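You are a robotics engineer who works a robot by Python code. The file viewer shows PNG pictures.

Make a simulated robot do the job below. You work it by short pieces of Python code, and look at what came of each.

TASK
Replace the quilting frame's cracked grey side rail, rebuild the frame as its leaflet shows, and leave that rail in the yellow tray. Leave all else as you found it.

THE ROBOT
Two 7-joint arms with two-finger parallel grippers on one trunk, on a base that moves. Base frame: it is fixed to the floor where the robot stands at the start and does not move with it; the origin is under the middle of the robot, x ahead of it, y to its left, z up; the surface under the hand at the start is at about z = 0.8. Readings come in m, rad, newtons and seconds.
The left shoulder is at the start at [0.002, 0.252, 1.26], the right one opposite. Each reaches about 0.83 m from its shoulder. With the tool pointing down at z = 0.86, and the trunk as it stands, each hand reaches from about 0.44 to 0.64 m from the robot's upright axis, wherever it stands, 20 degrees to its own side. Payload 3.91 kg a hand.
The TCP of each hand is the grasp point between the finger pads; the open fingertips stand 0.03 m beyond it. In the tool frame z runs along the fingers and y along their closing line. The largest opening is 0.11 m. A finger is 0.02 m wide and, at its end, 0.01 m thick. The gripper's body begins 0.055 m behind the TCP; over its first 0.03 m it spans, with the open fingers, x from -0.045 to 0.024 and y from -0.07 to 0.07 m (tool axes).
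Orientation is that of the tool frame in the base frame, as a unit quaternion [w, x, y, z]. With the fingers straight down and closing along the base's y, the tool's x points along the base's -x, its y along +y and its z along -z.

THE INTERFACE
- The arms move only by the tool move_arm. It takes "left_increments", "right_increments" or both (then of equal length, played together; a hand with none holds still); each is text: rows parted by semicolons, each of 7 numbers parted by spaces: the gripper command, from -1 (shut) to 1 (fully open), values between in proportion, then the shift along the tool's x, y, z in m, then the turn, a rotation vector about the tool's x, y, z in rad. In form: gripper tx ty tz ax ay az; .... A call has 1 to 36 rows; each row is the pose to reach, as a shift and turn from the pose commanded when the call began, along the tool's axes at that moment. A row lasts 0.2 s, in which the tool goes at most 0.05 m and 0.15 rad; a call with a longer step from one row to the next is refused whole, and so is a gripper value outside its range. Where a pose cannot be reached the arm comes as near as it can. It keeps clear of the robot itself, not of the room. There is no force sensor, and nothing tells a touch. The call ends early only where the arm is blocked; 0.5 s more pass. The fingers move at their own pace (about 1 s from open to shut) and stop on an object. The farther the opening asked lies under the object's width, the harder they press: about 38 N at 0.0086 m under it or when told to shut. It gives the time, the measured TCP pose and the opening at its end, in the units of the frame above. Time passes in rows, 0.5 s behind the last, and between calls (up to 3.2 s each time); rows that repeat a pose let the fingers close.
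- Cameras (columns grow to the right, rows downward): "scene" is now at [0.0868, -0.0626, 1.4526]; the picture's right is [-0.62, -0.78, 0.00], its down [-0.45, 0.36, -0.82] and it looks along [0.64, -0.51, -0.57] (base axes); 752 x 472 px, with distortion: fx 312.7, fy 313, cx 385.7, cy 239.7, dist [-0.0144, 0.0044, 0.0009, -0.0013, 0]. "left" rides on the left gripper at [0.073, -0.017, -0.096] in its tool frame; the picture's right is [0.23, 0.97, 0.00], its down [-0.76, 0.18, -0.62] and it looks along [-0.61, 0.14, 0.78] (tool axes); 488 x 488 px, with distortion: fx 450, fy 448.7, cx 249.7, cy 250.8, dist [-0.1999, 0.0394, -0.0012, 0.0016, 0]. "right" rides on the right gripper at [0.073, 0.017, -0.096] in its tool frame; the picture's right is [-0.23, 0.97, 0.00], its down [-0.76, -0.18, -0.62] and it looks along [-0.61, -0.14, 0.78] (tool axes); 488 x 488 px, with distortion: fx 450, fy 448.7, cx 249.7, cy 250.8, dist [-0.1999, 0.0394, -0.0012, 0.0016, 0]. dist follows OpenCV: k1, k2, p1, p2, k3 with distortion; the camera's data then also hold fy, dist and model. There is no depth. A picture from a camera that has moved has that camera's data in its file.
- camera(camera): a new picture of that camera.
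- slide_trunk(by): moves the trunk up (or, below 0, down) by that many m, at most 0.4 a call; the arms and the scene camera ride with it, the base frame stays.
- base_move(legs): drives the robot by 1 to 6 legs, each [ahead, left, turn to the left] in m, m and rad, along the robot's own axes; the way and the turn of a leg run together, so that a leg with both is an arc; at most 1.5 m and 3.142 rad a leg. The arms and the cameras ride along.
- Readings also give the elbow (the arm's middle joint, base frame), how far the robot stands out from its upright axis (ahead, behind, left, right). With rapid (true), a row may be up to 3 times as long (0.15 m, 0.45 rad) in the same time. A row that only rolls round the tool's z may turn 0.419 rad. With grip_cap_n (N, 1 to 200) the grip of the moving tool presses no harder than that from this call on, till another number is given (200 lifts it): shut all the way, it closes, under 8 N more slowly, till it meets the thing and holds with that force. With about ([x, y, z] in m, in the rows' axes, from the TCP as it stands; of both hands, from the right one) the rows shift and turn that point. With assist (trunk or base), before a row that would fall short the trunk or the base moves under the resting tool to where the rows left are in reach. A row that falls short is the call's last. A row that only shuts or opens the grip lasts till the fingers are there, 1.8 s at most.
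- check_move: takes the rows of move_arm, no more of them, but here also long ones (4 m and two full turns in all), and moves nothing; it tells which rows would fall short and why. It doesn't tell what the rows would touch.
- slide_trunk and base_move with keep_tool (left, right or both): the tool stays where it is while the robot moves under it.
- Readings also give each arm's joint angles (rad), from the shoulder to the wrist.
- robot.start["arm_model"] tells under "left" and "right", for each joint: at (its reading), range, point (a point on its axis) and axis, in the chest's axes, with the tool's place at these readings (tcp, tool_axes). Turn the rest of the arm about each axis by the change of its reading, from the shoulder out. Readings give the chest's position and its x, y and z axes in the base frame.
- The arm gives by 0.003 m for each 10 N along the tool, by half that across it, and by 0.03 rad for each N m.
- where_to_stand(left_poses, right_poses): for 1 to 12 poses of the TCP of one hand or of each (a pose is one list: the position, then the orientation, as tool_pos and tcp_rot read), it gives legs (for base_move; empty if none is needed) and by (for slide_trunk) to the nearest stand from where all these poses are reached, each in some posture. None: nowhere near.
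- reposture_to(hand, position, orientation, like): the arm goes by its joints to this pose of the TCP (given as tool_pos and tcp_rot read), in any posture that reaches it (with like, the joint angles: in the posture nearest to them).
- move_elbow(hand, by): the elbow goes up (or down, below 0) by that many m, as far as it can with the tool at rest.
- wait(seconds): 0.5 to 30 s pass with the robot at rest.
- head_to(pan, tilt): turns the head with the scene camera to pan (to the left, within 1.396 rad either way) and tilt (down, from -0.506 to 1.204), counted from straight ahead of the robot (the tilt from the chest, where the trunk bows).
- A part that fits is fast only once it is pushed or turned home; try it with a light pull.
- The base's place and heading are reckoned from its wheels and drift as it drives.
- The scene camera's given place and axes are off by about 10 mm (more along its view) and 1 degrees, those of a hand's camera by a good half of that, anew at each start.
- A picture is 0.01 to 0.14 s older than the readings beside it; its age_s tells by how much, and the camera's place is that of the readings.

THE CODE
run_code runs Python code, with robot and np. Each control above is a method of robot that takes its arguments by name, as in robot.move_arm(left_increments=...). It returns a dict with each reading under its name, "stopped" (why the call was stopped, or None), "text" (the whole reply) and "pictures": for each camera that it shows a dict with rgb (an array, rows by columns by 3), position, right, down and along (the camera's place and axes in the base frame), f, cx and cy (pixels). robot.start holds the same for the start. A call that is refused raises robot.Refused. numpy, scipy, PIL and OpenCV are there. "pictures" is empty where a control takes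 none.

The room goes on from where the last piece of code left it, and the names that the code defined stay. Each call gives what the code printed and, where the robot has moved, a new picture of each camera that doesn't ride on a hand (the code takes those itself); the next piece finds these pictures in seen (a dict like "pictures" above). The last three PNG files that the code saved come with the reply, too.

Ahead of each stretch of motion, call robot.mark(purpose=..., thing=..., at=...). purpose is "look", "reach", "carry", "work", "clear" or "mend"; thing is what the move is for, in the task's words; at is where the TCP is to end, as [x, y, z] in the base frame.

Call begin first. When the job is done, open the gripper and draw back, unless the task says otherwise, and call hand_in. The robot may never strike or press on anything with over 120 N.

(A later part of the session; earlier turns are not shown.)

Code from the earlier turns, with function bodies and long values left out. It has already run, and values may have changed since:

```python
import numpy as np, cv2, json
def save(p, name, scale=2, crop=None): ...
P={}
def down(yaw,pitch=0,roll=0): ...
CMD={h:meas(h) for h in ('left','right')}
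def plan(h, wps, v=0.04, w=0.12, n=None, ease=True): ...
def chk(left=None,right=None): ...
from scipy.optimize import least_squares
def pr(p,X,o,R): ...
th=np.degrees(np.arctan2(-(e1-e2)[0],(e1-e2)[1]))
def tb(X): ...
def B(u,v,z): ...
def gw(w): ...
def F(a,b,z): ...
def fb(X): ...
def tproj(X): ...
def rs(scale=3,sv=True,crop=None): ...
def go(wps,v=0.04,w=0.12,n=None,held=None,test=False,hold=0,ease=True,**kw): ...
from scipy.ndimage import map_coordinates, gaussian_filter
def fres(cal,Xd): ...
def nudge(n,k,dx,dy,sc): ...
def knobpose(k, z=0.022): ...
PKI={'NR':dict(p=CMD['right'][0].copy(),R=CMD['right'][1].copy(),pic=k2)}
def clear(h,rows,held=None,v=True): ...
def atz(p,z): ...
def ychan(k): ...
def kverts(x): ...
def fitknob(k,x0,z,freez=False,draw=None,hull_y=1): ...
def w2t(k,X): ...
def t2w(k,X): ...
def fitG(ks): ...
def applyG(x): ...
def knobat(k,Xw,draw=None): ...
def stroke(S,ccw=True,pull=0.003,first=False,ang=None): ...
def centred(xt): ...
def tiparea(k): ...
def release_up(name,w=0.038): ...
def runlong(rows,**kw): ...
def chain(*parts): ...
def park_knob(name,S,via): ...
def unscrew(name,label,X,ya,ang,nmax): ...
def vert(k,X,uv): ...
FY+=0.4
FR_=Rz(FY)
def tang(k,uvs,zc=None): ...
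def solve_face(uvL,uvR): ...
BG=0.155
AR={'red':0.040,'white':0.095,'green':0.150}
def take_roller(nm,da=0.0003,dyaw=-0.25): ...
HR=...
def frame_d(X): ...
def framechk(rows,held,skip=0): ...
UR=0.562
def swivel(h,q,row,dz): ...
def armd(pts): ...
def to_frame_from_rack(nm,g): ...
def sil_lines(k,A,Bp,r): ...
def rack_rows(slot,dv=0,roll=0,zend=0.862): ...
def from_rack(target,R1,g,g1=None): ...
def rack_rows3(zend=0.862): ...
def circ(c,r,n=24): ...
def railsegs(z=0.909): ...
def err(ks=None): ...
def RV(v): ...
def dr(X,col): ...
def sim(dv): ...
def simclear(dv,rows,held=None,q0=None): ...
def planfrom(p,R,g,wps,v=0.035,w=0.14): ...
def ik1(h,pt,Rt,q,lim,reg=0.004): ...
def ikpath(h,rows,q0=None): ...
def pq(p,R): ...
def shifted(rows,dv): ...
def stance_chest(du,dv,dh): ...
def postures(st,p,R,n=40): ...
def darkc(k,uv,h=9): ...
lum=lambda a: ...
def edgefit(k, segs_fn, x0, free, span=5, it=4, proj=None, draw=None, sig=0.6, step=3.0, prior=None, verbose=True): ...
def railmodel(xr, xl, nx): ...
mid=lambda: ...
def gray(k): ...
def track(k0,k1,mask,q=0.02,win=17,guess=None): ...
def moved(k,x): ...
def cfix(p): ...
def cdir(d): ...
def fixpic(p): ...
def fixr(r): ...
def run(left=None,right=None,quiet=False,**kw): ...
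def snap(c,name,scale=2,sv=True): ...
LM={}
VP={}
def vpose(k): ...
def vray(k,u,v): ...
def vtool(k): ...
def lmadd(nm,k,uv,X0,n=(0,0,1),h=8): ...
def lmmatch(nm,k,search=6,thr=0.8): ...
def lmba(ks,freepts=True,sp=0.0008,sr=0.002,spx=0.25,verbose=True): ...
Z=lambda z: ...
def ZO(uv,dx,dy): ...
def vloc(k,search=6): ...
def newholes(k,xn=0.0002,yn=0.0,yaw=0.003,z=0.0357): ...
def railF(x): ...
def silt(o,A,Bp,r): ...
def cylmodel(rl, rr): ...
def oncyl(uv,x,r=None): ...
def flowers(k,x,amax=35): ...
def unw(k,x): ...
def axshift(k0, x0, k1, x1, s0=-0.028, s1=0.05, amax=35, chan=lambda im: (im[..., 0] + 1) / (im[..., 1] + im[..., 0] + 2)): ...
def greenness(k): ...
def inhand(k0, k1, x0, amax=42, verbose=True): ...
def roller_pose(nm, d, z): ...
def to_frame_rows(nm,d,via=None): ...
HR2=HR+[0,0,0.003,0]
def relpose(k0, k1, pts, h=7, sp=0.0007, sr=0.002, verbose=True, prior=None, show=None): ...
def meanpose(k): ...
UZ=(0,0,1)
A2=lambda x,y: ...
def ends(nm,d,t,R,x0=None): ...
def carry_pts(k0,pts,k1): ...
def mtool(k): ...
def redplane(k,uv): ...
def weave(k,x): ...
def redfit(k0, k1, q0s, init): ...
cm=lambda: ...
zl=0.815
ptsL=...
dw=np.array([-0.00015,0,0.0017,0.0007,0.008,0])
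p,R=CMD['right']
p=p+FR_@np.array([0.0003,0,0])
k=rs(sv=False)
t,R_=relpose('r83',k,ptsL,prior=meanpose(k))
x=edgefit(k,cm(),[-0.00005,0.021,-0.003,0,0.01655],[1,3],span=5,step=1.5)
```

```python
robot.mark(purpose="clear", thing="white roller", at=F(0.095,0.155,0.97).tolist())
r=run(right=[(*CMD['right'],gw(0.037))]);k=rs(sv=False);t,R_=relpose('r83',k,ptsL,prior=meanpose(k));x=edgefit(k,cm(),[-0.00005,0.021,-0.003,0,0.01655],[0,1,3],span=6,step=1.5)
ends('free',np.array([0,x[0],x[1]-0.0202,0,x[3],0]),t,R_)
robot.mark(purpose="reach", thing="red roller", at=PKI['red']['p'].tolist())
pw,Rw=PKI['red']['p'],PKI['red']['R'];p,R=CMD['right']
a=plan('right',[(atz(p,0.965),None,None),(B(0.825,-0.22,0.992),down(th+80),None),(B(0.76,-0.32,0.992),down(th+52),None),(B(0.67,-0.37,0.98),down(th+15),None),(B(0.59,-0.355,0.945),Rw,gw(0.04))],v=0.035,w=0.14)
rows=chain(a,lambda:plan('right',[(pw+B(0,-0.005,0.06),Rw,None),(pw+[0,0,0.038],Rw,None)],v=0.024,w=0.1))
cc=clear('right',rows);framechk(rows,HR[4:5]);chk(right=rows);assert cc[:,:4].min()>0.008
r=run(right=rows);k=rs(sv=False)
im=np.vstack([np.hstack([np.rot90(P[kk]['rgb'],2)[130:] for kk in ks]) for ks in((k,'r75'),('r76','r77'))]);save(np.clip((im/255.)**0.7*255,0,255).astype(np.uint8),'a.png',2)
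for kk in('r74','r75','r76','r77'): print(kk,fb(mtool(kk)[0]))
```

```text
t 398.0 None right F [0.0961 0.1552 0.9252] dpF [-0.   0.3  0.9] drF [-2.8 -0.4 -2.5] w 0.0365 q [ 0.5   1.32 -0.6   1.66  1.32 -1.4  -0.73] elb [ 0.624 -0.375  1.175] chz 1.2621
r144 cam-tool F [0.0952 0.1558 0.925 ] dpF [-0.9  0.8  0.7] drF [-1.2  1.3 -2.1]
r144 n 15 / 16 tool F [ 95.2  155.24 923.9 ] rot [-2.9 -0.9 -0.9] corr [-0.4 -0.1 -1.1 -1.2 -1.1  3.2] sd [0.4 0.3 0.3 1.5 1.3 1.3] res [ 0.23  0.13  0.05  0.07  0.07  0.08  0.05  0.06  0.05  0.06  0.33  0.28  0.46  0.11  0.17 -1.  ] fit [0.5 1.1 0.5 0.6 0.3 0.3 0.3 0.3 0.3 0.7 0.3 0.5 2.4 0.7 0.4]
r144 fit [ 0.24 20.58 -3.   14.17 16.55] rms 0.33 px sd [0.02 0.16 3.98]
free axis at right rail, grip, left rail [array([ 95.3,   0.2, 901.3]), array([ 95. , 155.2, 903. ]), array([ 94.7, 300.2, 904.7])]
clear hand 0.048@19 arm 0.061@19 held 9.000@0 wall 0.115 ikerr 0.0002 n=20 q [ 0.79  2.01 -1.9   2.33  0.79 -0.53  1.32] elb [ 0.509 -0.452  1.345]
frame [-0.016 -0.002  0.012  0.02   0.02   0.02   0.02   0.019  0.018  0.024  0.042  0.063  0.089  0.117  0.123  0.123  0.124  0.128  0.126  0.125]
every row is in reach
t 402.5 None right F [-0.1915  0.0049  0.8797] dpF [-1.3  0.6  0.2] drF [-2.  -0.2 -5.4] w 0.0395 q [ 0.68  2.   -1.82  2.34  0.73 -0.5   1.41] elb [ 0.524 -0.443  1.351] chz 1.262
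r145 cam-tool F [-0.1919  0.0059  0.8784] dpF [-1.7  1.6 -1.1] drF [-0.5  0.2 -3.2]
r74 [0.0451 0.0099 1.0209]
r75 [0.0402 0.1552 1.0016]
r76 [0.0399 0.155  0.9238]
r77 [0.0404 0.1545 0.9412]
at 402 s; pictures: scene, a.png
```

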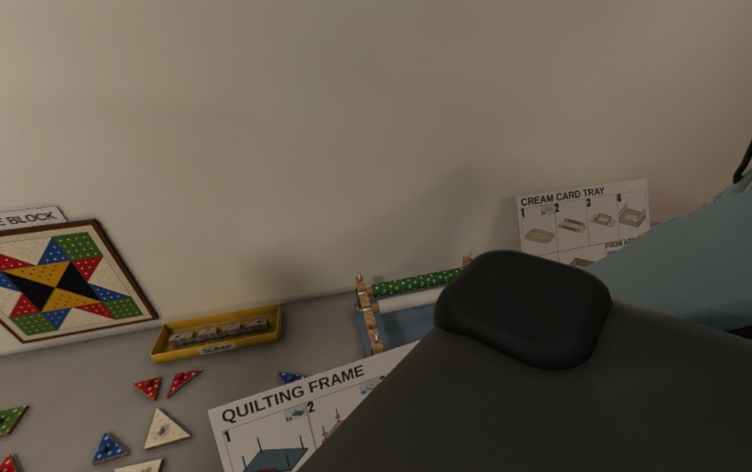

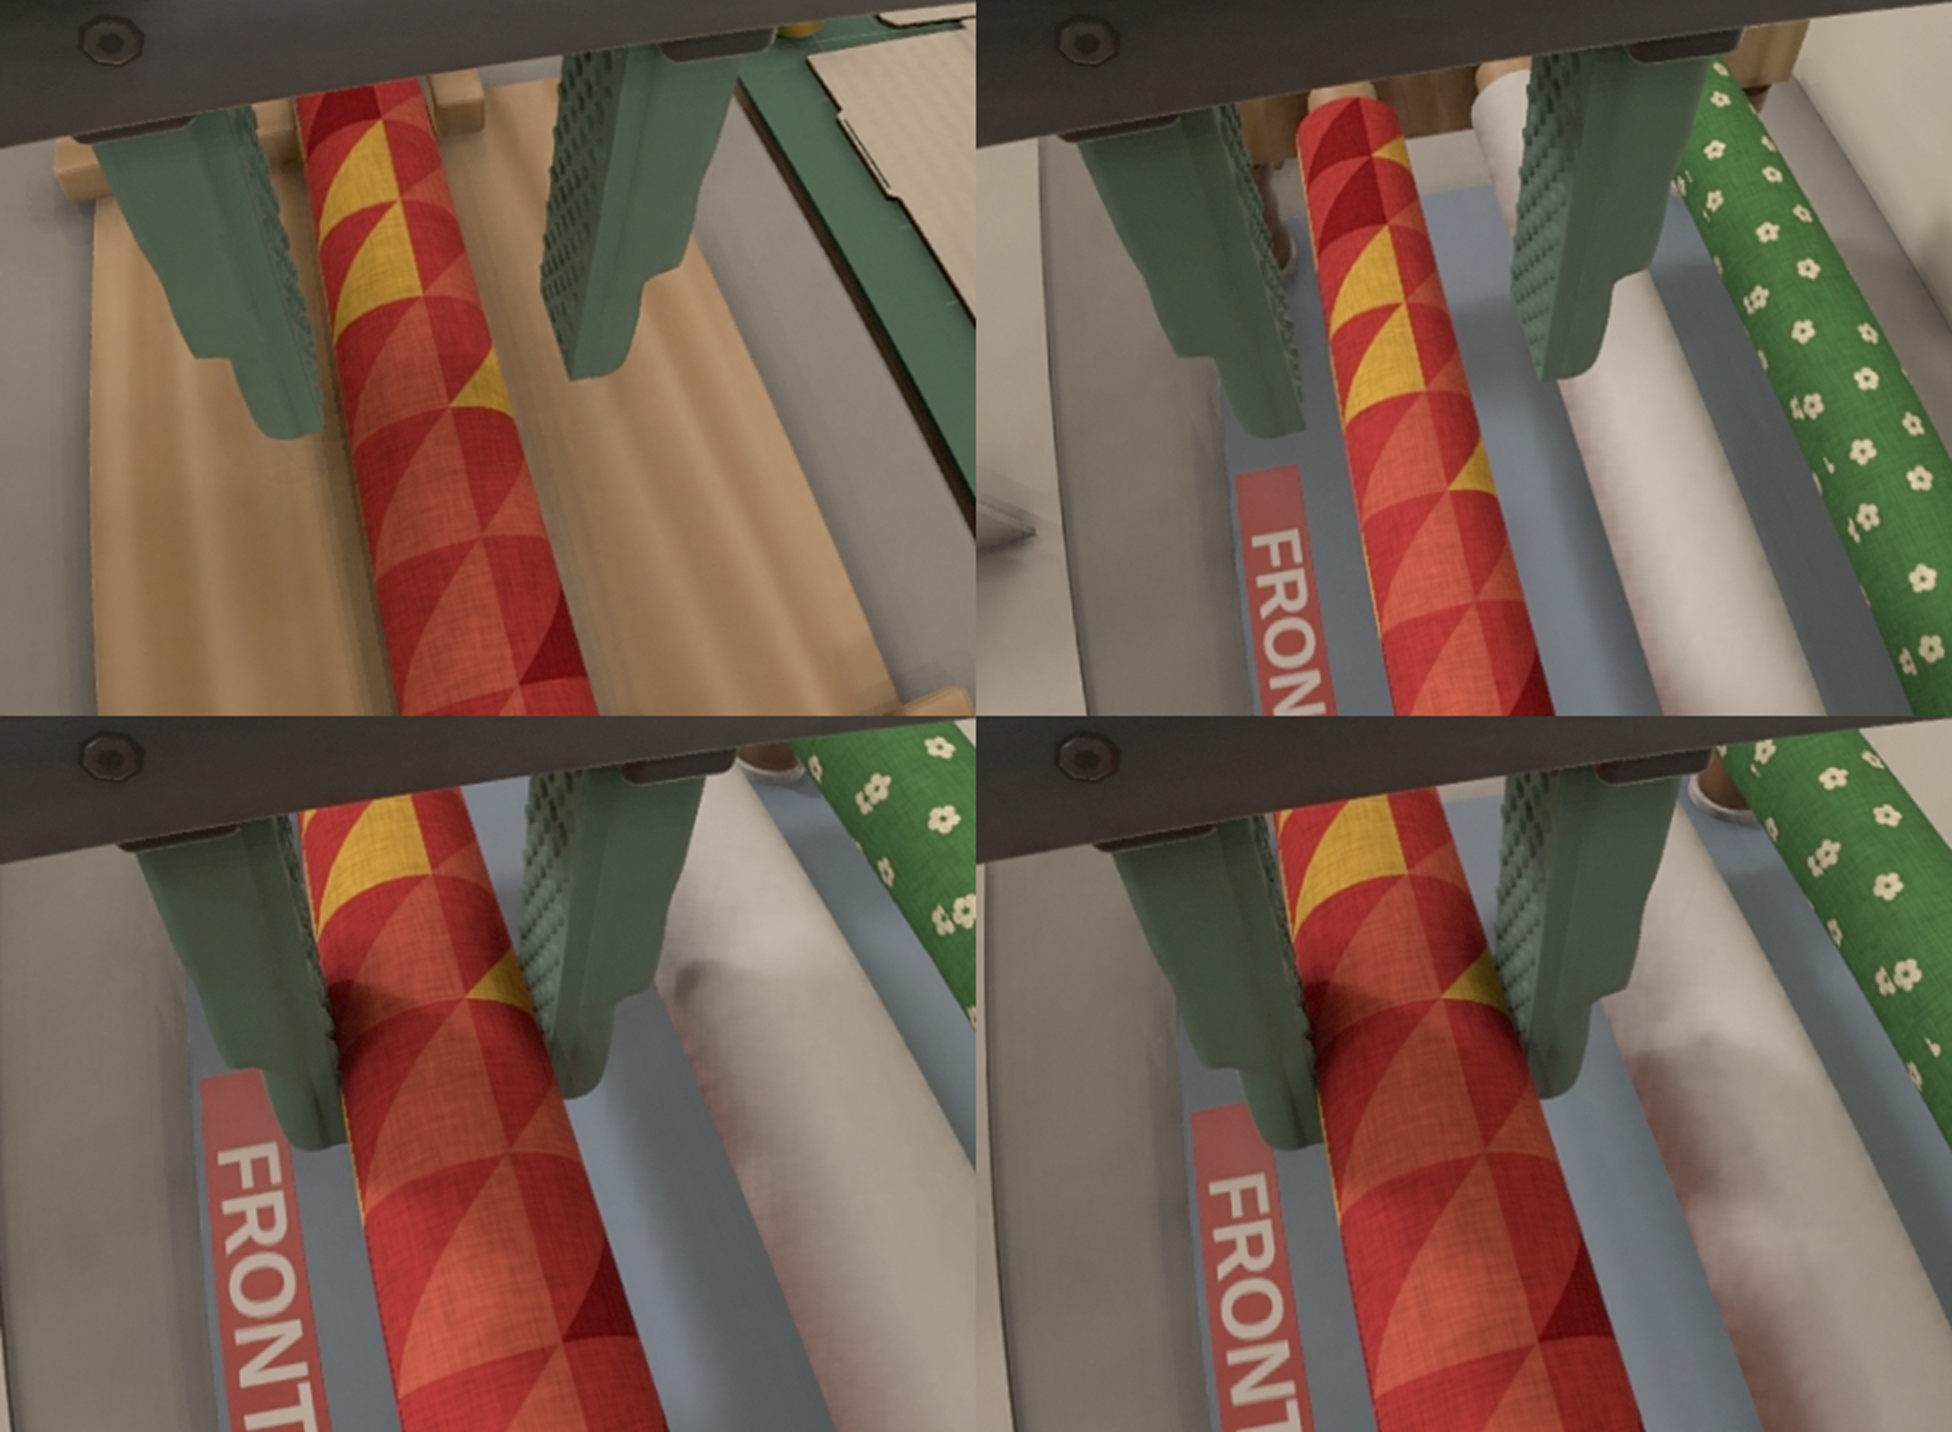

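```python
x=edgefit('r145',cylmodel([(-0.06,-0.03),(0.02,0.045)],[(-0.07,0.045)]),[0.0,0.0605,0,0,0.01655],[0,2],span=7,draw='b.png')
p=atz(CMD['right'][0]+Rw@np.array([0,x[0],0]),0.8397)+FR_@np.array([0.001,0,0]);R=Rw@RV([0,0,x[2]+0.003]);print(tb(p))
r=go([(p,R,gw(0.039))],v=0.014);r=run(right=[(p,R,-1)]*2)
robot.mark(purpose="carry", thing="red roller", at=F(AR['red'],BG,0.923).tolist())
r=go([(atz(p,0.864),None,None)],v=0.008,held=HR2);k=rs(sv=False)
def inhand(k0,k1,x0,amax=42,verbose=True,red=False):
    m=np.zeros((488,488),np.uint8);S,A=np.meshgrid(np.arange(-0.026,0.058,0.0002),np.radians(np.arange(-amax,amax+8,0.5)));X=np.stack([S,x0[0]+x0[2]*S+x0[4]*np.sin(A),x0[1]-x0[4]*np.cos(A)],-1).reshape(-1,3);uv=np.round(tproj(X)).astype(int);ok=((uv>6)&(uv<481)).all(1);m[uv[ok,1],uv[ok,0]]=1;m=cv2.morphologyEx(m,cv2.MORPH_CLOSE,np.ones((3,3)))
    def ch(k):
        a=gaussian_filter(P[k]['rgb'].astype(float),(0.7,0.7,0))
        if not red: return np.clip((a[...,0]+1)/(a[...,1]+a[...,0]+2)*400-90,0,255).astype(np.uint8)
        g=np.log(a[...,1]+3);g=g-gaussian_filter(g,9);return np.clip(128+100*np.tanh(g/0.25),0,255).astype(np.uint8)
    a,b=ch(k0),ch(k1);q0=cv2.goodFeaturesToTrack(cv2.GaussianBlur(a,(0,0),1.2),40,0.05,14,mask=m,blockSize=11);kw=dict(winSize=(25,25),maxLevel=2,criteria=(3,50,0.001));q1,s,_=cv2.calcOpticalFlowPyrLK(a,b,q0,None,**kw);q0=q0[s[:,0]>0,0].astype(float);q1=q1[s[:,0]>0,0].astype(float)
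    sa=np.array([oncyl(u,x0) for u in q0]);Y=np.c_[sa[:,0],x0[4]*np.sin(np.radians(sa[:,1])),-x0[4]*np.cos(np.radians(sa[:,1]))]
    def X_(d): return np.array([d[0],x0[0]+d[1],x0[1]+d[2]])+(RV([0,-d[4],x0[2]+d[3]])@RV([d[5],0,0])@Y.T).T
    b0=tproj(X_(np.zeros(6)))-q0
    s=least_squares(lambda d:np.r_[(tproj(X_(d))-b0-q1).ravel()/0.15,d[1]/0.0001,d[2]/0.002,d[3]/0.002,d[4]/0.02],np.zeros(6),loss='soft_l1',x_scale=1e-3)
    if verbose: print(k0,'->',k1,'n',len(q0),'dx dy dz yaw pitch(dz/dx) turn',(s.x*1e3).round(2),'sd',(np.sqrt(np.diag(np.linalg.inv(s.jac.T@s.jac)))*1e3).round(2),'med',(np.median(np.abs(s.fun[:-4]))*0.15).round(2))
    return s.x
xr0=np.array([0,0.0207,-0.003,0,0.01655]);inhand('r77','r76',xr0,red=True);dr_=inhand('r77',k,xr0,red=True)
im=np.hstack([np.rot90(P[kk]['rgb'],2)[130:,60:400] for kk in('r77',k)]);save(np.clip((im/255.)**0.7*255,0,255).astype(np.uint8),'a.png',2.5)
```

```text
r145 fit [ 2.25 60.5  -4.04  0.   16.55] rms 0.78 px sd [0.03 0.86]
[ 0.563  -0.3213  0.8397]
clear hand 0.044@3 arm 0.049@3 held 9.000@0 wall 0.405 ikerr 0.0000 n=4 q [ 0.74  1.87 -1.92  2.24  0.61 -0.49  1.53] elb [ 0.541 -0.445  1.312]
t 403.7 None right F [-0.1892  0.0084  0.8405] dpF [-0.1  1.8  0.8] drF [-2.2  1.7 -4.5] w 0.0395 q [ 0.74  1.87 -1.92  2.24  0.61 -0.5   1.54] elb [ 0.542 -0.441  1.313] chz 1.262
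t 404.4 None right F [-0.1892  0.0083  0.8406] dpF [-0.   1.7  0.9] drF [-2.2  1.7 -4.5] w 0.0304 q [ 0.74  1.87 -1.92  2.24  0.61 -0.5   1.54] elb [ 0.542 -0.441  1.313] chz 1.262
clear hand 0.044@0 arm 0.050@0 held 0.081@0 wall 0.405 ikerr 0.0000 n=5 q [ 0.7   1.95 -1.85  2.3   0.69 -0.5   1.45] elb [ 0.53  -0.445  1.335]
t 405.7 None right F [-0.1897  0.0065  0.8636] dpF [-0.6 -0.1 -0.4] drF [-2.  -0.2 -4.5] w 0.0304 q [ 0.7   1.95 -1.85  2.3   0.68 -0.5   1.46] elb [ 0.531 -0.442  1.334] chz 1.262
r146 cam-tool F [-0.1904  0.008   0.8642] dpF [-1.3  1.4  0.2] drF [-1.6  1.  -5.1]
r77 -> r76 n 37 dx dy dz yaw pitch(dz/dx) turn [-0.02  0.04  0.04 -0.07  0.51 -2.5 ] sd [0.05 0.03 0.05 0.33 1.33 1.99] med 0.05
r77 -> r146 n 37 dx dy dz yaw pitch(dz/dx) turn [ 0.13 -0.29  0.61  0.06  3.71 76.63] sd [0.08 0.08 0.08 0.59 2.32 4.8 ] med 0.22
at 406 s; pictures: scene, b.png, a.png
```

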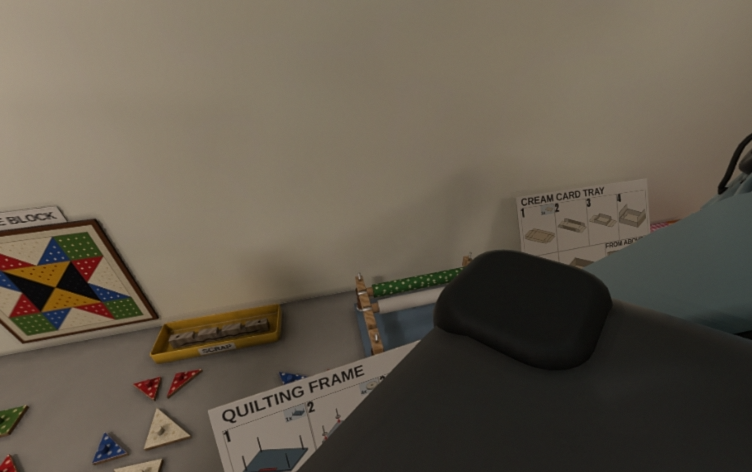

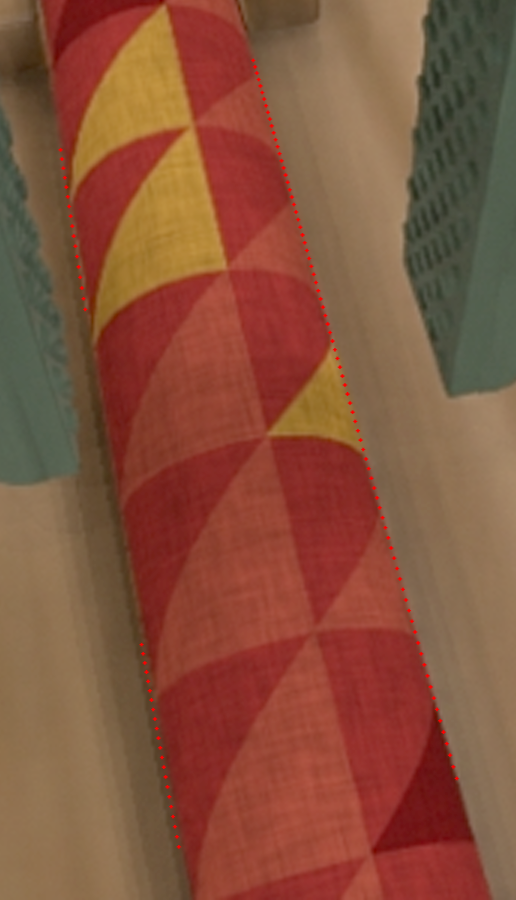

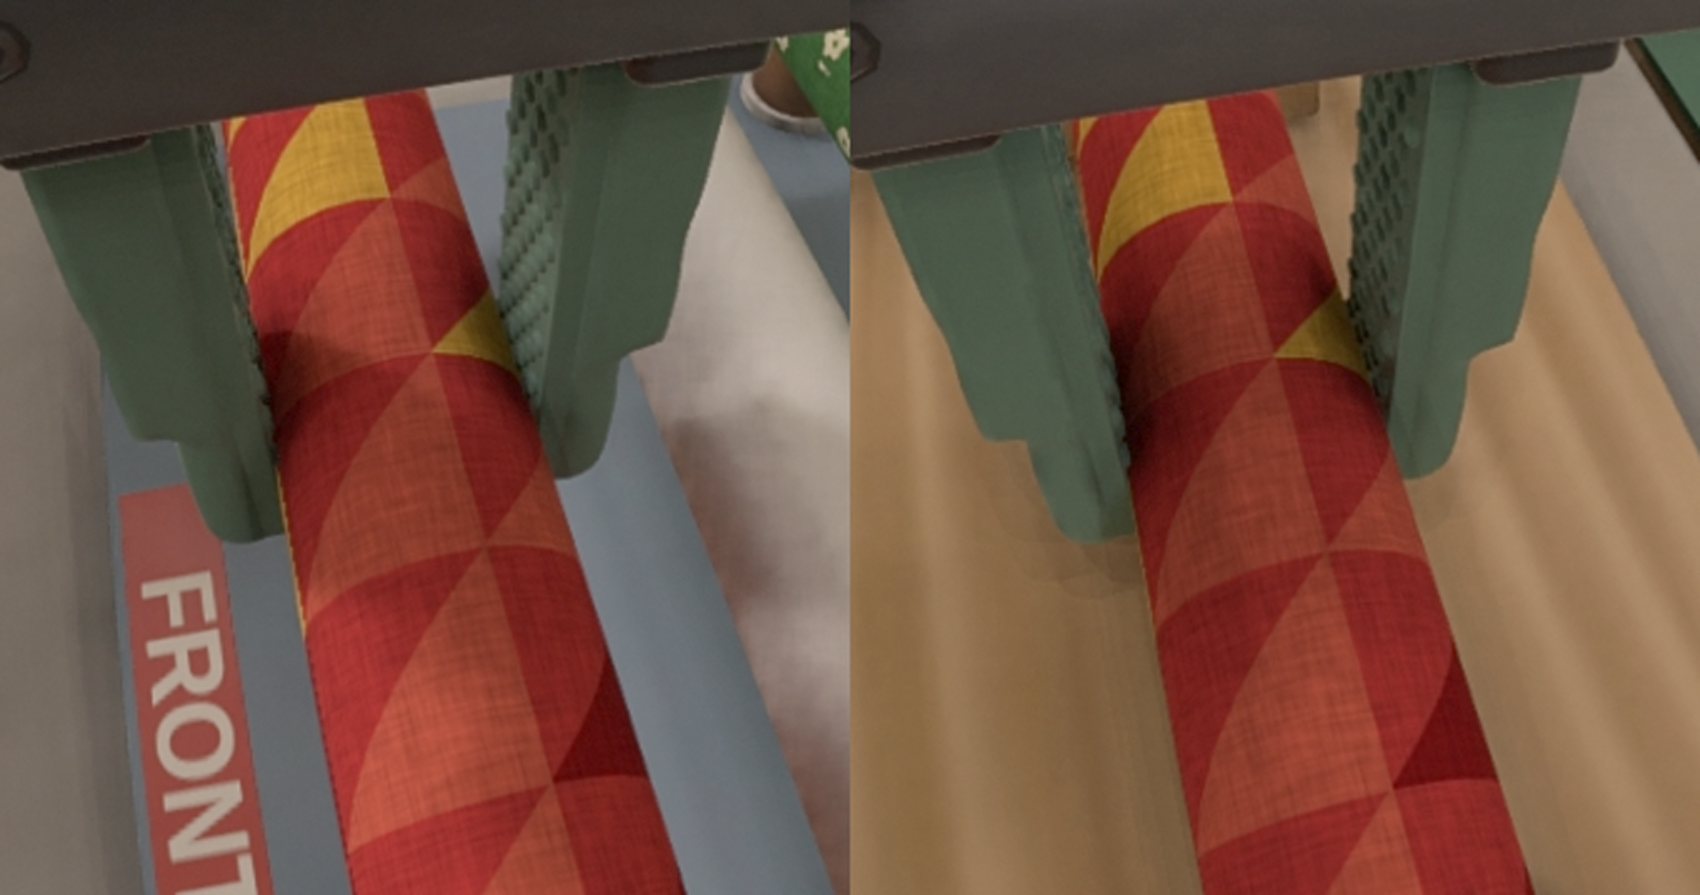

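```python
p,R=CMD['right'];u,v,z=tb(p)
rows=to_frame_rows('red',dr_,via=[(B(UR,v-0.004,0.892),None,None)]);ext=planfrom(*rows[-1],[(atz(rows[-1][0],0.924),None,None)],0.02)
cc=clear('right',rows+ext,HR2);framechk(rows,HR2);chk(right=rows);print(cc[:,:3].round(3).T)
assert cc[:len(rows),:4].min()>0.01
r=run(right=rows);k=rs(sv=False);d2=inhand('r77',k,xr0,red=True)
for kk in('r75','r76','r77'): VP[kk]=meanpose(kk)
ptsR=[(A2(x_-976,y_-716),Z(z),UZ) for (x_,y_),z in[((1194,1113),zl),((1235,1107),zl),((1220,1188),zl),((1255,1185),zl),((1235,1235),zl),((1262,1245),zl),((1235,1295),zl),((1272,1305),zl),((1245,1355),zl),((1280,1365),zl),((1283,1410),zl),((1180,1040),zl),((990,1000),.803),((1000,1250),.803),((1700,800),.817),((1730,820),.817)]]
for kk in('r76','r75',k): t,R=relpose('r77',kk,ptsR,prior=meanpose(kk))
ends('orig',np.zeros(6),*vtool('r76'));ends('orig',np.zeros(6),*vtool('r77'));ends('now',d2,t,R)
cc=clear('right',plan('right',[(atz(CMD['right'][0],0.924),None,None)],0.01,0.1),HR2)
save(np.clip((np.rot90(P[k]['rgb'],2)/255.)**0.7*255,0,255).astype(np.uint8),'a.png',1.6)
```

```text
clear hand 0.047@0 arm 0.060@0 held 0.085@0 wall 0.171 ikerr 0.0001 n=27 q [-0.75  2.5  -0.33  1.89 -0.48  0.25  1.94] elb [ 0.689 -0.192  1.405]
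frame [ 0.012  0.012  0.013  0.015  0.021  0.017  0.017  0.022  0.014  0.011  0.015  0.018  0.019  0.02   0.021  0.022  0.023  0.023  0.023  0.023  0.018
  0.01  -0.004]
every row is in reach
[[0.047 0.056 0.075 0.094 0.109 0.113 0.118 0.12  0.12  0.121 0.126 0.128 0.121 0.118 0.116 0.117 0.118 0.105 0.096 0.092 0.092 0.097 0.097 0.098
  0.101 0.107 0.111]
 [0.06  0.072 0.092 0.111 0.126 0.131 0.138 0.142 0.142 0.144 0.15  0.153 0.148 0.146 0.145 0.146 0.148 0.137 0.129 0.126 0.124 0.126 0.118 0.113
  0.105 0.099 0.096]
 [0.085 0.094 0.113 0.132 0.147 0.152 0.147 0.145 0.14  0.134 0.133 0.139 0.154 0.164 0.166 0.162 0.152 0.151 0.135 0.12  0.119 0.128 0.123 0.12
  0.115 0.11  0.108]]
t 410.9 None right F [0.0389 0.1558 0.9773] dpF [-1.4  0.6  0.7] drF [ 0.9 -0.4 -4.3] w 0.0304 q [-0.58  2.53 -0.4   1.95 -0.49  0.35  1.94] elb [ 0.665 -0.203  1.446] chz 1.2632
r147 cam-tool F [0.039  0.1553 0.9769] dpF [-1.3  0.1  0.3] drF [-0.  -0.3 -4.2]
r77 -> r147 n 37 dx dy dz yaw pitch(dz/dx) turn [-0.   -0.16  0.48  1.3  11.42 63.92] sd [0.11 0.1  0.11 0.97 4.09 5.53] med 0.34
r76 n 12 / 16 tool F [ 39.99 153.96 923.34] rot [ 1.7  0.1 -4.3] corr [ 0.1 -0.9 -0.3 -1.5  1.8  1. ] sd [0.4 0.4 0.4 1.9 1.5 1.2] res [ 0.07 -1.    0.05  0.05  0.04  0.04  0.04  0.03  0.08  0.08  0.13  0.2  -1.   -1.   -1.    0.39] fit [0.4 0.3 0.5 0.4 0.1 0.1 0.3 0.1 0.6 0.3 3.7 0.8]
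r75 n 13 / 16 tool F [  39.65  154.76 1001.52] rot [ 3.3 -0.6  4.9] corr [-0.6 -0.2 -0.1 -0.7  0.5  0. ] sd [0.5 0.4 0.4 1.5 1.6 1.3] res [ 0.11  0.29  0.06  0.08  0.06  0.08  0.05  0.07  0.05  0.05 -1.    0.38  0.06  0.11 -1.   -1.  ] fit [0.7 0.1 0.3 0.1 0.2 0.1 0.3 0.1 0.4 0.4 1.  0.6 0.3]
r147 n 14 / 16 tool F [ 39.02 154.9  975.8 ] rot [-5.5  0.  -5.9] corr [ 0.2 -0.5 -1.1 -2.1  0.9  2.7] sd [0.3 0.5 0.4 2.  1.4 1.3] res [ 0.1   0.25  0.05  0.06  0.05  0.06  0.03  0.07  0.04  0.03  0.33 -1.    0.08  0.08  0.23 -1.  ] fit [0.4 1.2 0.1 0.1 0.2 0.2 0.2 0.2 0.1 0.1 0.4 0.4 0.1 0.6]
orig axis at right rail, grip, left rail [array([ 39.7,  -1. , 902.6]), array([ 40. , 154. , 902.8]), array([ 40.2, 299. , 903.1])]
orig axis at right rail, grip, left rail [array([ 40.2,  -0.4, 919.9]), array([ 40.3, 154.6, 920.7]), array([ 40.4, 299.6, 921.4])]
now axis at right rail, grip, left rail [array([ 38.5,  -0.2, 953.9]), array([ 39.2, 154.8, 954.8]), array([ 39.8, 299.8, 955.7])]
clear hand 0.097@0 arm 0.096@6 held 0.108@6 wall 0.171 ikerr 0.0000 n=7 q [-0.76  2.5  -0.33  1.89 -0.5   0.25  1.95] elb [ 0.69  -0.192  1.405]
at 411 s; pictures: scene, a.png
```

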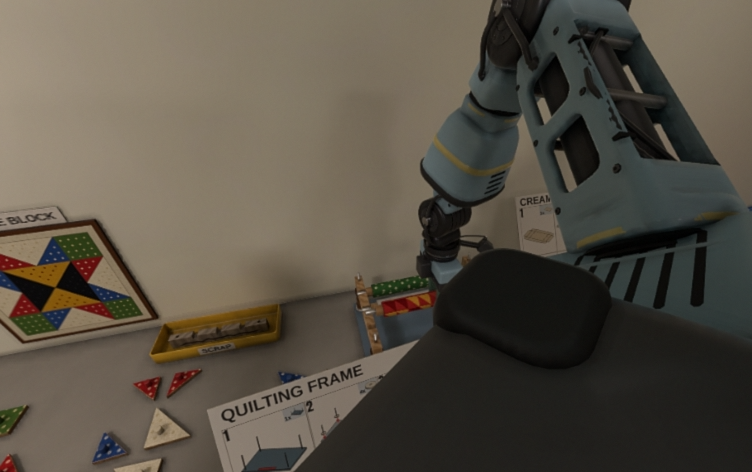

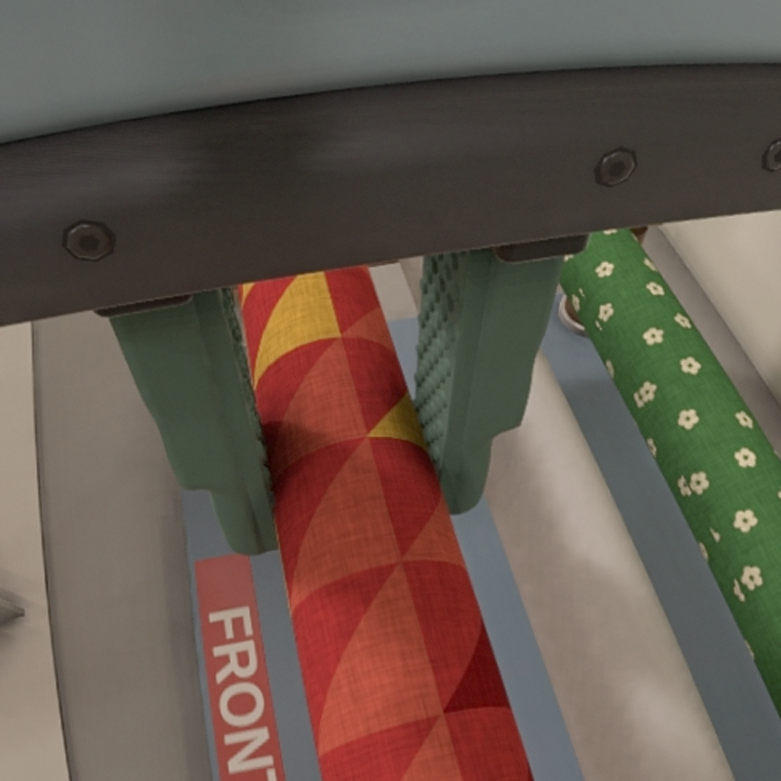

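```python
dr2=(dr_+d2)/2
p,R=CMD['right'];p=p+FR_@np.array([0.001,-0.0005,0]);R=RV(FR_@[0.002,0,0.003])@R
r=go([(atz(p,0.96),R,None),(atz(p,0.9445),None,None)],v=0.01,held=HR2);k=rs(sv=False)
t,R_=relpose('r77',k,ptsR,prior=meanpose(k));e=ends('now',dr2,t,R_)
```

```text
clear hand 0.097@0 arm 0.104@4 held 0.112@4 wall 0.170 ikerr 0.0000 n=5 q [-0.68  2.51 -0.36  1.92 -0.5   0.29  1.94] elb [ 0.681 -0.197  1.422]
t 412.3 None right F [0.041  0.1539 0.944 ] dpF [-0.3 -0.8 -0.5] drF [ 0.5 -1.6 -0.2] w 0.0304 q [-0.64  2.46 -0.34  1.92 -0.66  0.32  2.08] elb [ 0.678 -0.215  1.419] chz 1.2603
r148 cam-tool F [0.041  0.1541 0.9445] dpF [-0.3 -0.6  0. ] drF [-0.7  0.7  0.9]
r148 n 16 / 16 tool F [ 41.41 153.9  944.35] rot [-1.8  1.3  4.3] corr [ 0.9 -0.4  0.1  0.5  1.7  5.3] sd [0.3 0.3 0.3 1.6 1.2 1. ] res [0.07 0.06 0.05 0.04 0.03 0.04 0.03 0.03 0.03 0.03 0.04 0.21 0.07 0.11 0.19 0.3 ] fit [0.3 2.5 0.2 0.6 0.4 0.4 0.1 0.4 0.  0.3 0.1 0.1 1.  0.1 0.  1. ]
now axis at right rail, grip, left rail [array([ 42.6,  -1.2, 922.4]), array([ 41.6, 153.8, 923.3]), array([ 40.7, 298.8, 924.1])]
at 412 s; pictures: scene
```

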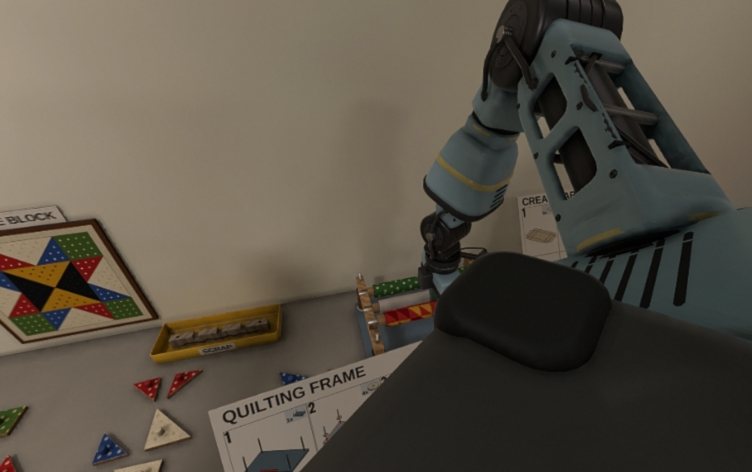

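```python
p,R=CMD['right'];p=p+FR_@np.array([-0.0012,0.0003,0]);R=RV(FR_@[0,0,-0.002])@R
r=run(right=[(atz(p,z),R,-1) for z in(0.9435,0.9415,0.9395,0.9375,0.9355,0.934)]);k=rs(sv=False)
t,R_=relpose('r77',k,ptsR,prior=meanpose(k));d3=inhand('r77',k,xr0,red=True);e=ends('now',dr2,t,R_)
assert abs(t[2]-0.934)<0.0012 and abs(d3[4]-dr2[4])<0.012
r=go([(atz(p,0.9237),None,None)],v=0.004);k=rs(sv=False)
t,R_=relpose('r77',k,ptsR,prior=meanpose(k));d3=inhand('r77',k,xr0,red=True);e=ends('now',dr2,t,R_)
```

```text
t 413.7 None right F [0.0384 0.1545 0.9344] dpF [-1.7 -0.5  0.4] drF [ 0.5 -1.6  1.8] w 0.0304 q [-0.68  2.46 -0.33  1.92 -0.66  0.29  2.08] elb [ 0.684 -0.208  1.411] chz 1.2603
r149 cam-tool F [0.0386 0.1566 0.933 ] dpF [-1.5  1.6 -1. ] drF [0.9 1.5 4.3]
r149 n 16 / 16 tool F [ 39.49 154.61 934.17] rot [-1.6  2.4  2.4] corr [ 1.2 -1.2  0.5 -0.   2.5  2.6] sd [0.3 0.4 0.3 1.7 1.1 1.1] res [0.13 0.14 0.04 0.06 0.04 0.05 0.03 0.03 0.04 0.03 0.04 0.14 0.09 0.09 0.32 0.23] fit [1.2 5.7 0.2 0.1 0.1 0.3 0.1 0.2 0.1 0.1 0.6 8.9 1.1 0.7 1.5 0.6]
r77 -> r149 n 37 dx dy dz yaw pitch(dz/dx) turn [ 0.   -0.12  0.46  1.27 11.59 61.91] sd [0.11 0.09 0.1  0.86 4.04 5.4 ] med 0.31
now axis at right rail, grip, left rail [array([ 40.3,  -0.5, 912.2]), array([ 39.7, 154.5, 913.1]), array([ 39. , 299.5, 914. ])]
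clear hand 0.107@0 arm 0.096@3 held 9.000@0 wall 0.171 ikerr 0.0000 n=4 q [-0.71  2.45 -0.32  1.9  -0.66  0.28  2.09] elb [ 0.687 -0.205  1.403]
t 415.0 None right F [0.0397 0.1552 0.9247] dpF [-0.4  0.2  1. ] drF [-2.3 -1.9 -3.8] w 0.0304 q [-0.71  2.46 -0.32  1.9  -0.66  0.27  2.09] elb [ 0.689 -0.204  1.406] chz 1.2603
r150 cam-tool F [0.0391 0.1547 0.9237] dpF [-1.  -0.3  0. ] drF [-1.5  1.  -1.7]
r150 n 12 / 16 tool F [ 39.7  154.18 924.  ] rot [-4.7 -0.5 -2.3] corr [ 0.4 -0.8 -0.1 -1.   0.3  3.8] sd [0.3 0.4 0.4 1.8 1.4 1.4] res [ 0.16 -1.    0.05  0.05  0.05  0.04  0.03  0.04  0.06  0.08  0.14  0.34 -1.   -1.   -1.    0.36] fit [0.2 0.3 0.3 0.3 0.4 0.1 0.3 0.1 1.  0.7 1.1 0.4]
r77 -> r150 n 37 dx dy dz yaw pitch(dz/dx) turn [-0.04 -0.07  0.44  2.02 15.36 59.3 ] sd [0.1  0.08 0.11 0.87 3.86 4.78] med 0.32
now axis at right rail, grip, left rail [array([ 39.9,  -1. , 902.5]), array([ 39.9, 154. , 903. ]), array([ 40. , 299. , 903.4])]
at 415 s; pictures: scene
```

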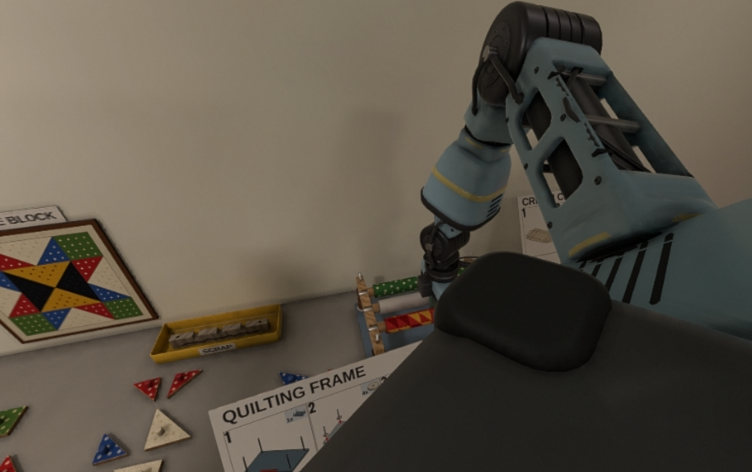

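```python
robot.mark(purpose="clear", thing="red roller", at=F(0.04,0.155,0.98).tolist())
r=run(right=[(*CMD['right'],gw(0.037))]);k=rs(sv=False);t,R_=relpose('r77',k,ptsR,prior=meanpose(k));d3=inhand('r77',k,xr0,red=True);ends('free',d3,t,R_)
p,R=CMD['right'];pc,Rc2=PKI['capR']['p'],PKI['capR']['R'];print(tb(pc),PKI['capR']['pic'],PKI['capL']['pic'])
rows=plan('right',[(atz(p,0.965),None,None),(F(0.035,0.10,1.0),down(FY+65),None),(F(0.03,0.02,1.01),down(FY+20),None),(F(0.02,-0.03,1.0),down(FY),gw(0.032))],0.035,0.14)
ext=planfrom(*rows[-1],[(atz(pc,0.95),Rc2,None),(pc,None,None)])
cc=clear('right',rows+ext);chk(right=rows+ext)
for (p_,R_,g),(q,pts,e),c_ in zip(rows+ext,ikpath('right',rows+ext),cc): print(tb(p_).round(3),q.round(2),tb(pts[3]).round(2),c_[[0,1,4]].round(3))
im=np.vstack([np.hstack([np.rot90(P[kk]['rgb'],2)[130:] for kk in ks]) for ks in(('r61','r62','r63'),('r68','r69','r70'))]);save(np.clip((im/255.)**0.7*255,0,255).astype(np.uint8),'a.png',1.35)
for kk in('r60','r61','r62','r63','r64','r67','r68','r69','r70','r71'): print(kk,fb(mtool(kk)[0]),P[kk]['rd']['right_width'])
```

```text
t 415.5 None right F [0.0394 0.1552 0.9246] dpF [-0.7  0.2  0.9] drF [-2.3 -1.9 -2.5] w 0.0365 q [-0.71  2.46 -0.32  1.9  -0.66  0.27  2.09] elb [ 0.689 -0.204  1.406] chz 1.2603
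r151 cam-tool F [0.0388 0.1547 0.9237] dpF [-1.3 -0.3 -0. ] drF [-1.   1.6 -1. ]
r151 n 10 / 16 tool F [ 39.13 154.44 924.05] rot [-3.9  0.2 -3.7] corr [ 0.1 -0.5 -0.  -0.4  0.5  1.4] sd [0.3 0.4 0.4 1.7 1.4 1.6] res [ 0.49 -1.    0.04 -1.    0.05  0.03  0.03  0.03  0.07  0.07  0.12 -1.   -1.   -1.   -1.    0.4 ] fit [1.3 0.5 0.4 0.5 0.1 0.2 0.1 0.8 0.8 0.3]
r77 -> r151 n 37 dx dy dz yaw pitch(dz/dx) turn [  0.31  -0.56   0.62  -1.33   4.36 -23.61] sd [0.07 0.06 0.07 0.55 2.4  4.06] med 0.17
free axis at right rail, grip, left rail [array([ 39.7,  -1. , 902.9]), array([ 39.7, 154. , 902.9]), array([ 39.6, 299. , 903. ])]
[ 0.704 -0.411  0.832] r66 r73
clear hand 0.090@4 arm 0.102@0 held 9.000@0 wall 0.171 ikerr 0.0000 n=22 q [-0.52  1.92 -0.85  1.69 -0.19  0.17  2.61] elb [ 0.638 -0.366  1.32 ]
every row is in reach
[ 0.789 -0.167  0.942] [-0.65  2.46 -0.34  1.92 -0.66  0.31  2.08] [ 0.68 -0.21  1.42] [0.103 0.102 0.   ]
[ 0.788 -0.173  0.968] [-0.55  2.47 -0.39  1.95 -0.63  0.36  2.08] [ 0.66 -0.22  1.44] [0.096 0.113 0.   ]
[ 0.787 -0.19   0.979] [-0.49  2.47 -0.45  1.96 -0.59  0.37  2.13] [ 0.66 -0.23  1.45] [0.092 0.115 0.   ]
[ 0.786 -0.207  0.99 ] [-0.43  2.46 -0.52  1.96 -0.54  0.39  2.18] [ 0.65 -0.24  1.45] [0.09 0.12 0.  ]
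[ 0.785 -0.223  1.   ] [-0.38  2.46 -0.58  1.96 -0.49  0.41  2.23] [ 0.64 -0.24  1.46] [0.09  0.126 0.   ]
[ 0.784 -0.237  1.002] [-0.37  2.46 -0.62  1.96 -0.44  0.41  2.28] [ 0.64 -0.25  1.46] [0.092 0.129 0.   ]
[ 0.784 -0.251  1.003] [-0.36  2.46 -0.66  1.95 -0.39  0.41  2.34] [ 0.63 -0.25  1.46] [0.095 0.132 0.   ]
[ 0.783 -0.264  1.005] [-0.34  2.45 -0.7   1.94 -0.34  0.42  2.4 ] [ 0.63 -0.26  1.46] [0.099 0.136 0.   ]
[ 0.783 -0.278  1.007] [-0.33  2.45 -0.74  1.92 -0.29  0.43  2.45] [ 0.63 -0.26  1.46] [0.105 0.141 0.   ]
[ 0.782 -0.291  1.009] [-0.33  2.44 -0.78  1.91 -0.24  0.44  2.51] [ 0.63 -0.26  1.46] [0.112 0.147 0.   ]
[ 0.781 -0.306  1.009] [-0.32  2.44 -0.81  1.89 -0.19  0.45  2.57] [ 0.63 -0.27  1.46] [0.114 0.153 0.   ]
[ 0.778 -0.325  1.006] [-0.31  2.41 -0.86  1.87 -0.14  0.45  2.62] [ 0.63 -0.27  1.46] [0.117 0.158 0.   ]
[ 0.774 -0.344  1.002] [-0.31  2.39 -0.91  1.85 -0.1   0.45  2.67] [ 0.63 -0.28  1.46] [0.122 0.164 0.   ]
[ 0.773 -0.353  1.   ] [-0.31  2.38 -0.93  1.83 -0.08  0.45  2.69] [ 0.63 -0.28  1.45] [0.125 0.168 0.   ]
[ 0.761 -0.363  0.992] [-0.29  2.36 -0.96  1.85 -0.08  0.42  2.67] [ 0.62 -0.29  1.45] [0.127 0.163 0.   ]
[ 0.74  -0.381  0.976] [-0.25  2.31 -1.03  1.87 -0.1   0.37  2.62] [ 0.62 -0.31  1.44] [0.136 0.158 0.   ]
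[ 0.719 -0.398  0.961] [-0.2   2.25 -1.11  1.89 -0.11  0.33  2.58] [ 0.61 -0.33  1.43] [0.148 0.157 0.   ]
[ 0.704 -0.411  0.941] [-0.18  2.19 -1.15  1.88 -0.12  0.28  2.55] [ 0.61 -0.34  1.42] [0.151 0.157 0.   ]
[ 0.704 -0.411  0.909] [-0.25  2.11 -1.1   1.83 -0.13  0.24  2.56] [ 0.62 -0.35  1.39] [0.137 0.148 0.   ]
[ 0.704 -0.411  0.878] [-0.33  2.03 -1.02  1.78 -0.15  0.2   2.58] [ 0.63 -0.36  1.36] [0.123 0.142 0.   ]
[ 0.704 -0.411  0.846] [-0.45  1.96 -0.92  1.72 -0.18  0.18  2.6 ] [ 0.64 -0.36  1.33] [0.114 0.136 0.   ]
[ 0.704 -0.411  0.832] [-0.52  1.92 -0.85  1.69 -0.19  0.17  2.61] [ 0.64 -0.37  1.32] [0.113 0.134 0.   ]
r60 [ 0.0087 -0.0002  0.9449] 0.0176
r61 [ 0.0076 -0.0002  0.9434] 0.017
r62 [ 0.008  -0.001   0.9482] 0.017
r63 [0.0085 0.0003 0.9858] 0.017
r64 [-0.0506 -0.0875  0.8336] 0.017
r67 [0.0193 0.299  0.9855] 0.0277
r68 [0.0102 0.2992 0.9441] 0.0168
r69 [0.0101 0.2997 0.9499] 0.0168
r70 [0.01   0.2982 0.9879] 0.0168
r71 [ 0.0215 -0.2125  0.9619] 0.0168
at 416 s; pictures: scene, a.png
```

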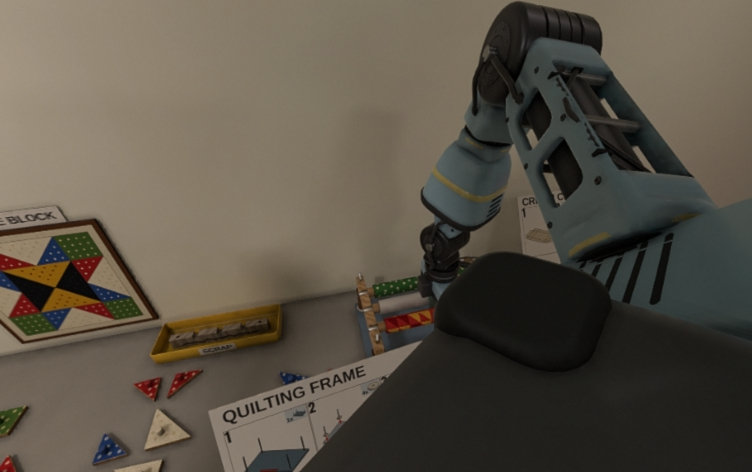

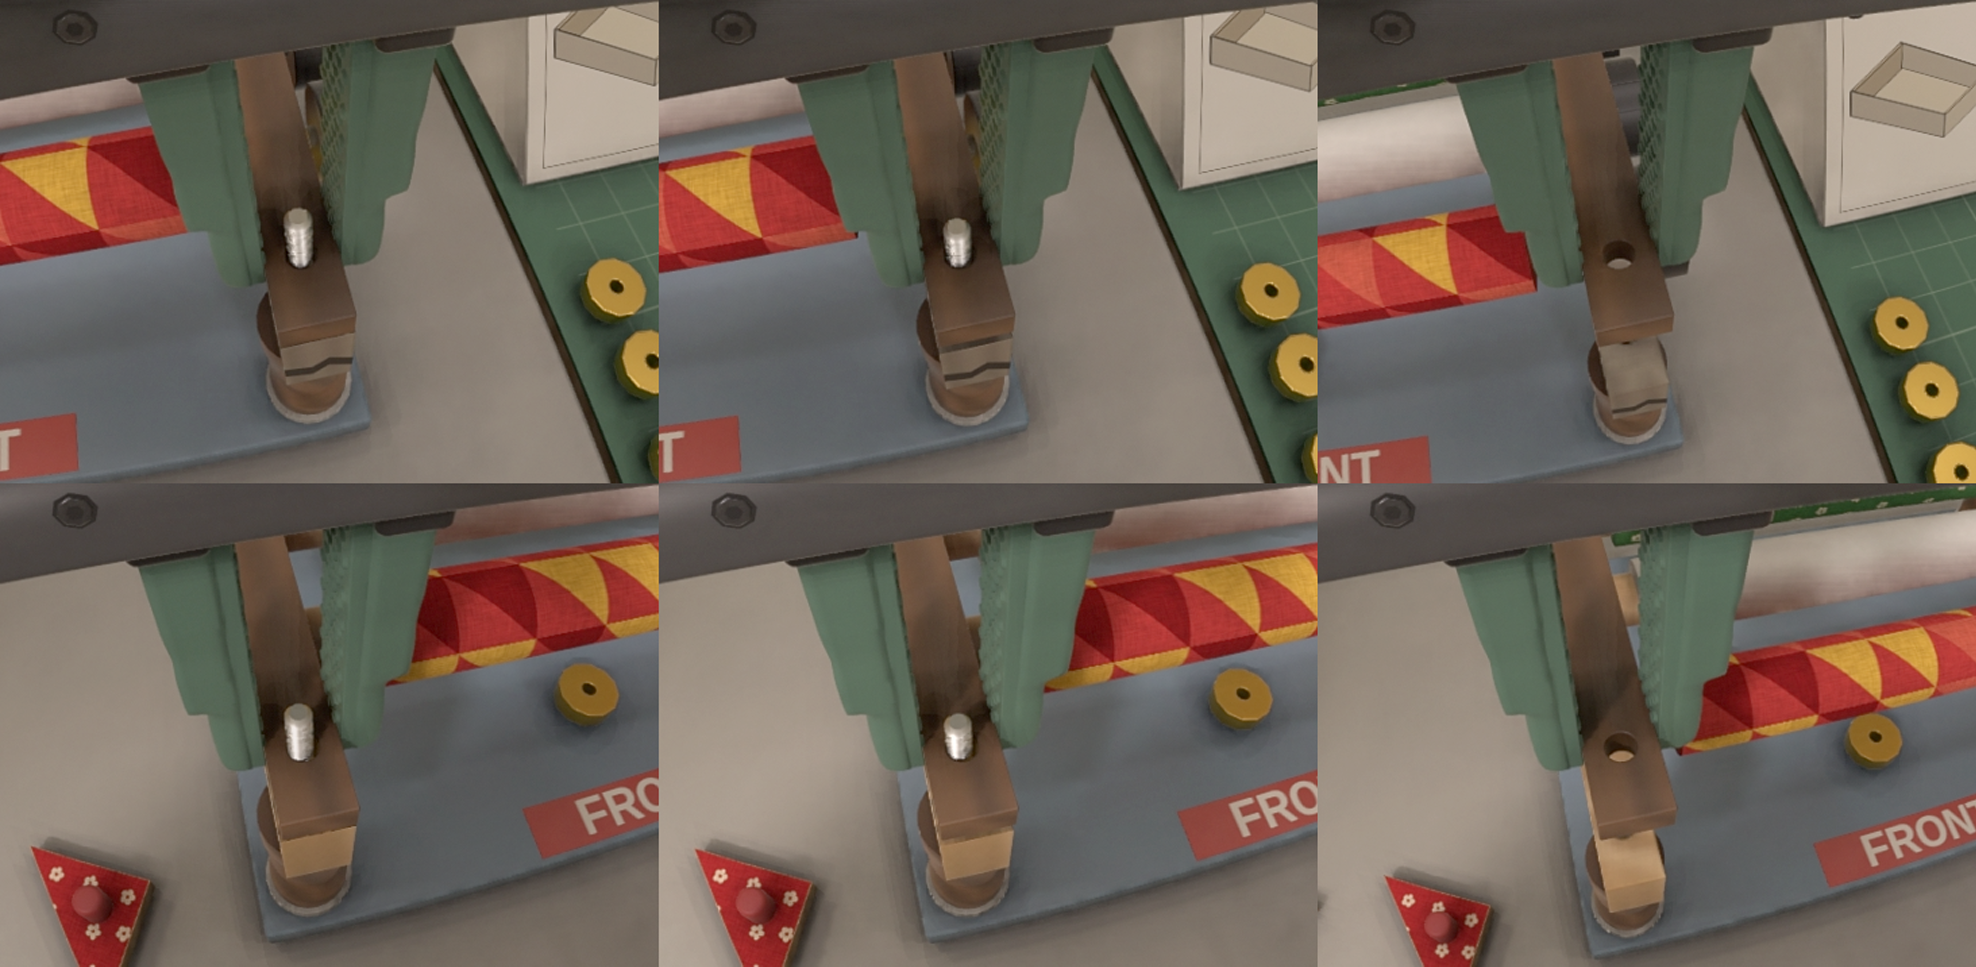

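```python
robot.mark(purpose="reach", thing="right cap strip", at=pc.tolist())
r=go([(atz(p,0.965),None,None),(F(0.04,0.10,1.005),down(FY+60),None),(F(0.04,0.03,1.03),down(FY+15),None),(F(0.04,-0.005,1.035),down(FY),gw(0.045))],v=0.035,w=0.14);k=rs(2)
```

```text
clear hand 0.093@3 arm 0.102@0 held 9.000@0 wall 0.169 ikerr 0.0000 n=14 q [-0.31  2.47 -0.88  1.82 -0.06  0.54  2.74] elb [ 0.622 -0.259  1.473]
t 418.8 None right F [ 0.04   -0.0063  1.0349] dpF [ 0.  -1.3 -0.1] drF [ 4.2 -1.5 -4.3] w 0.0449 q [-0.24  2.43 -0.86  1.83 -0.23  0.55  2.9 ] elb [ 0.611 -0.278  1.474] chz 1.2613
r152 cam-tool F [ 0.0398 -0.0039  1.0351] dpF [-0.2  1.1  0.1] drF [ 5.1 -2.2 -4.4]
at 419 s; pictures: scene, r152.png
```

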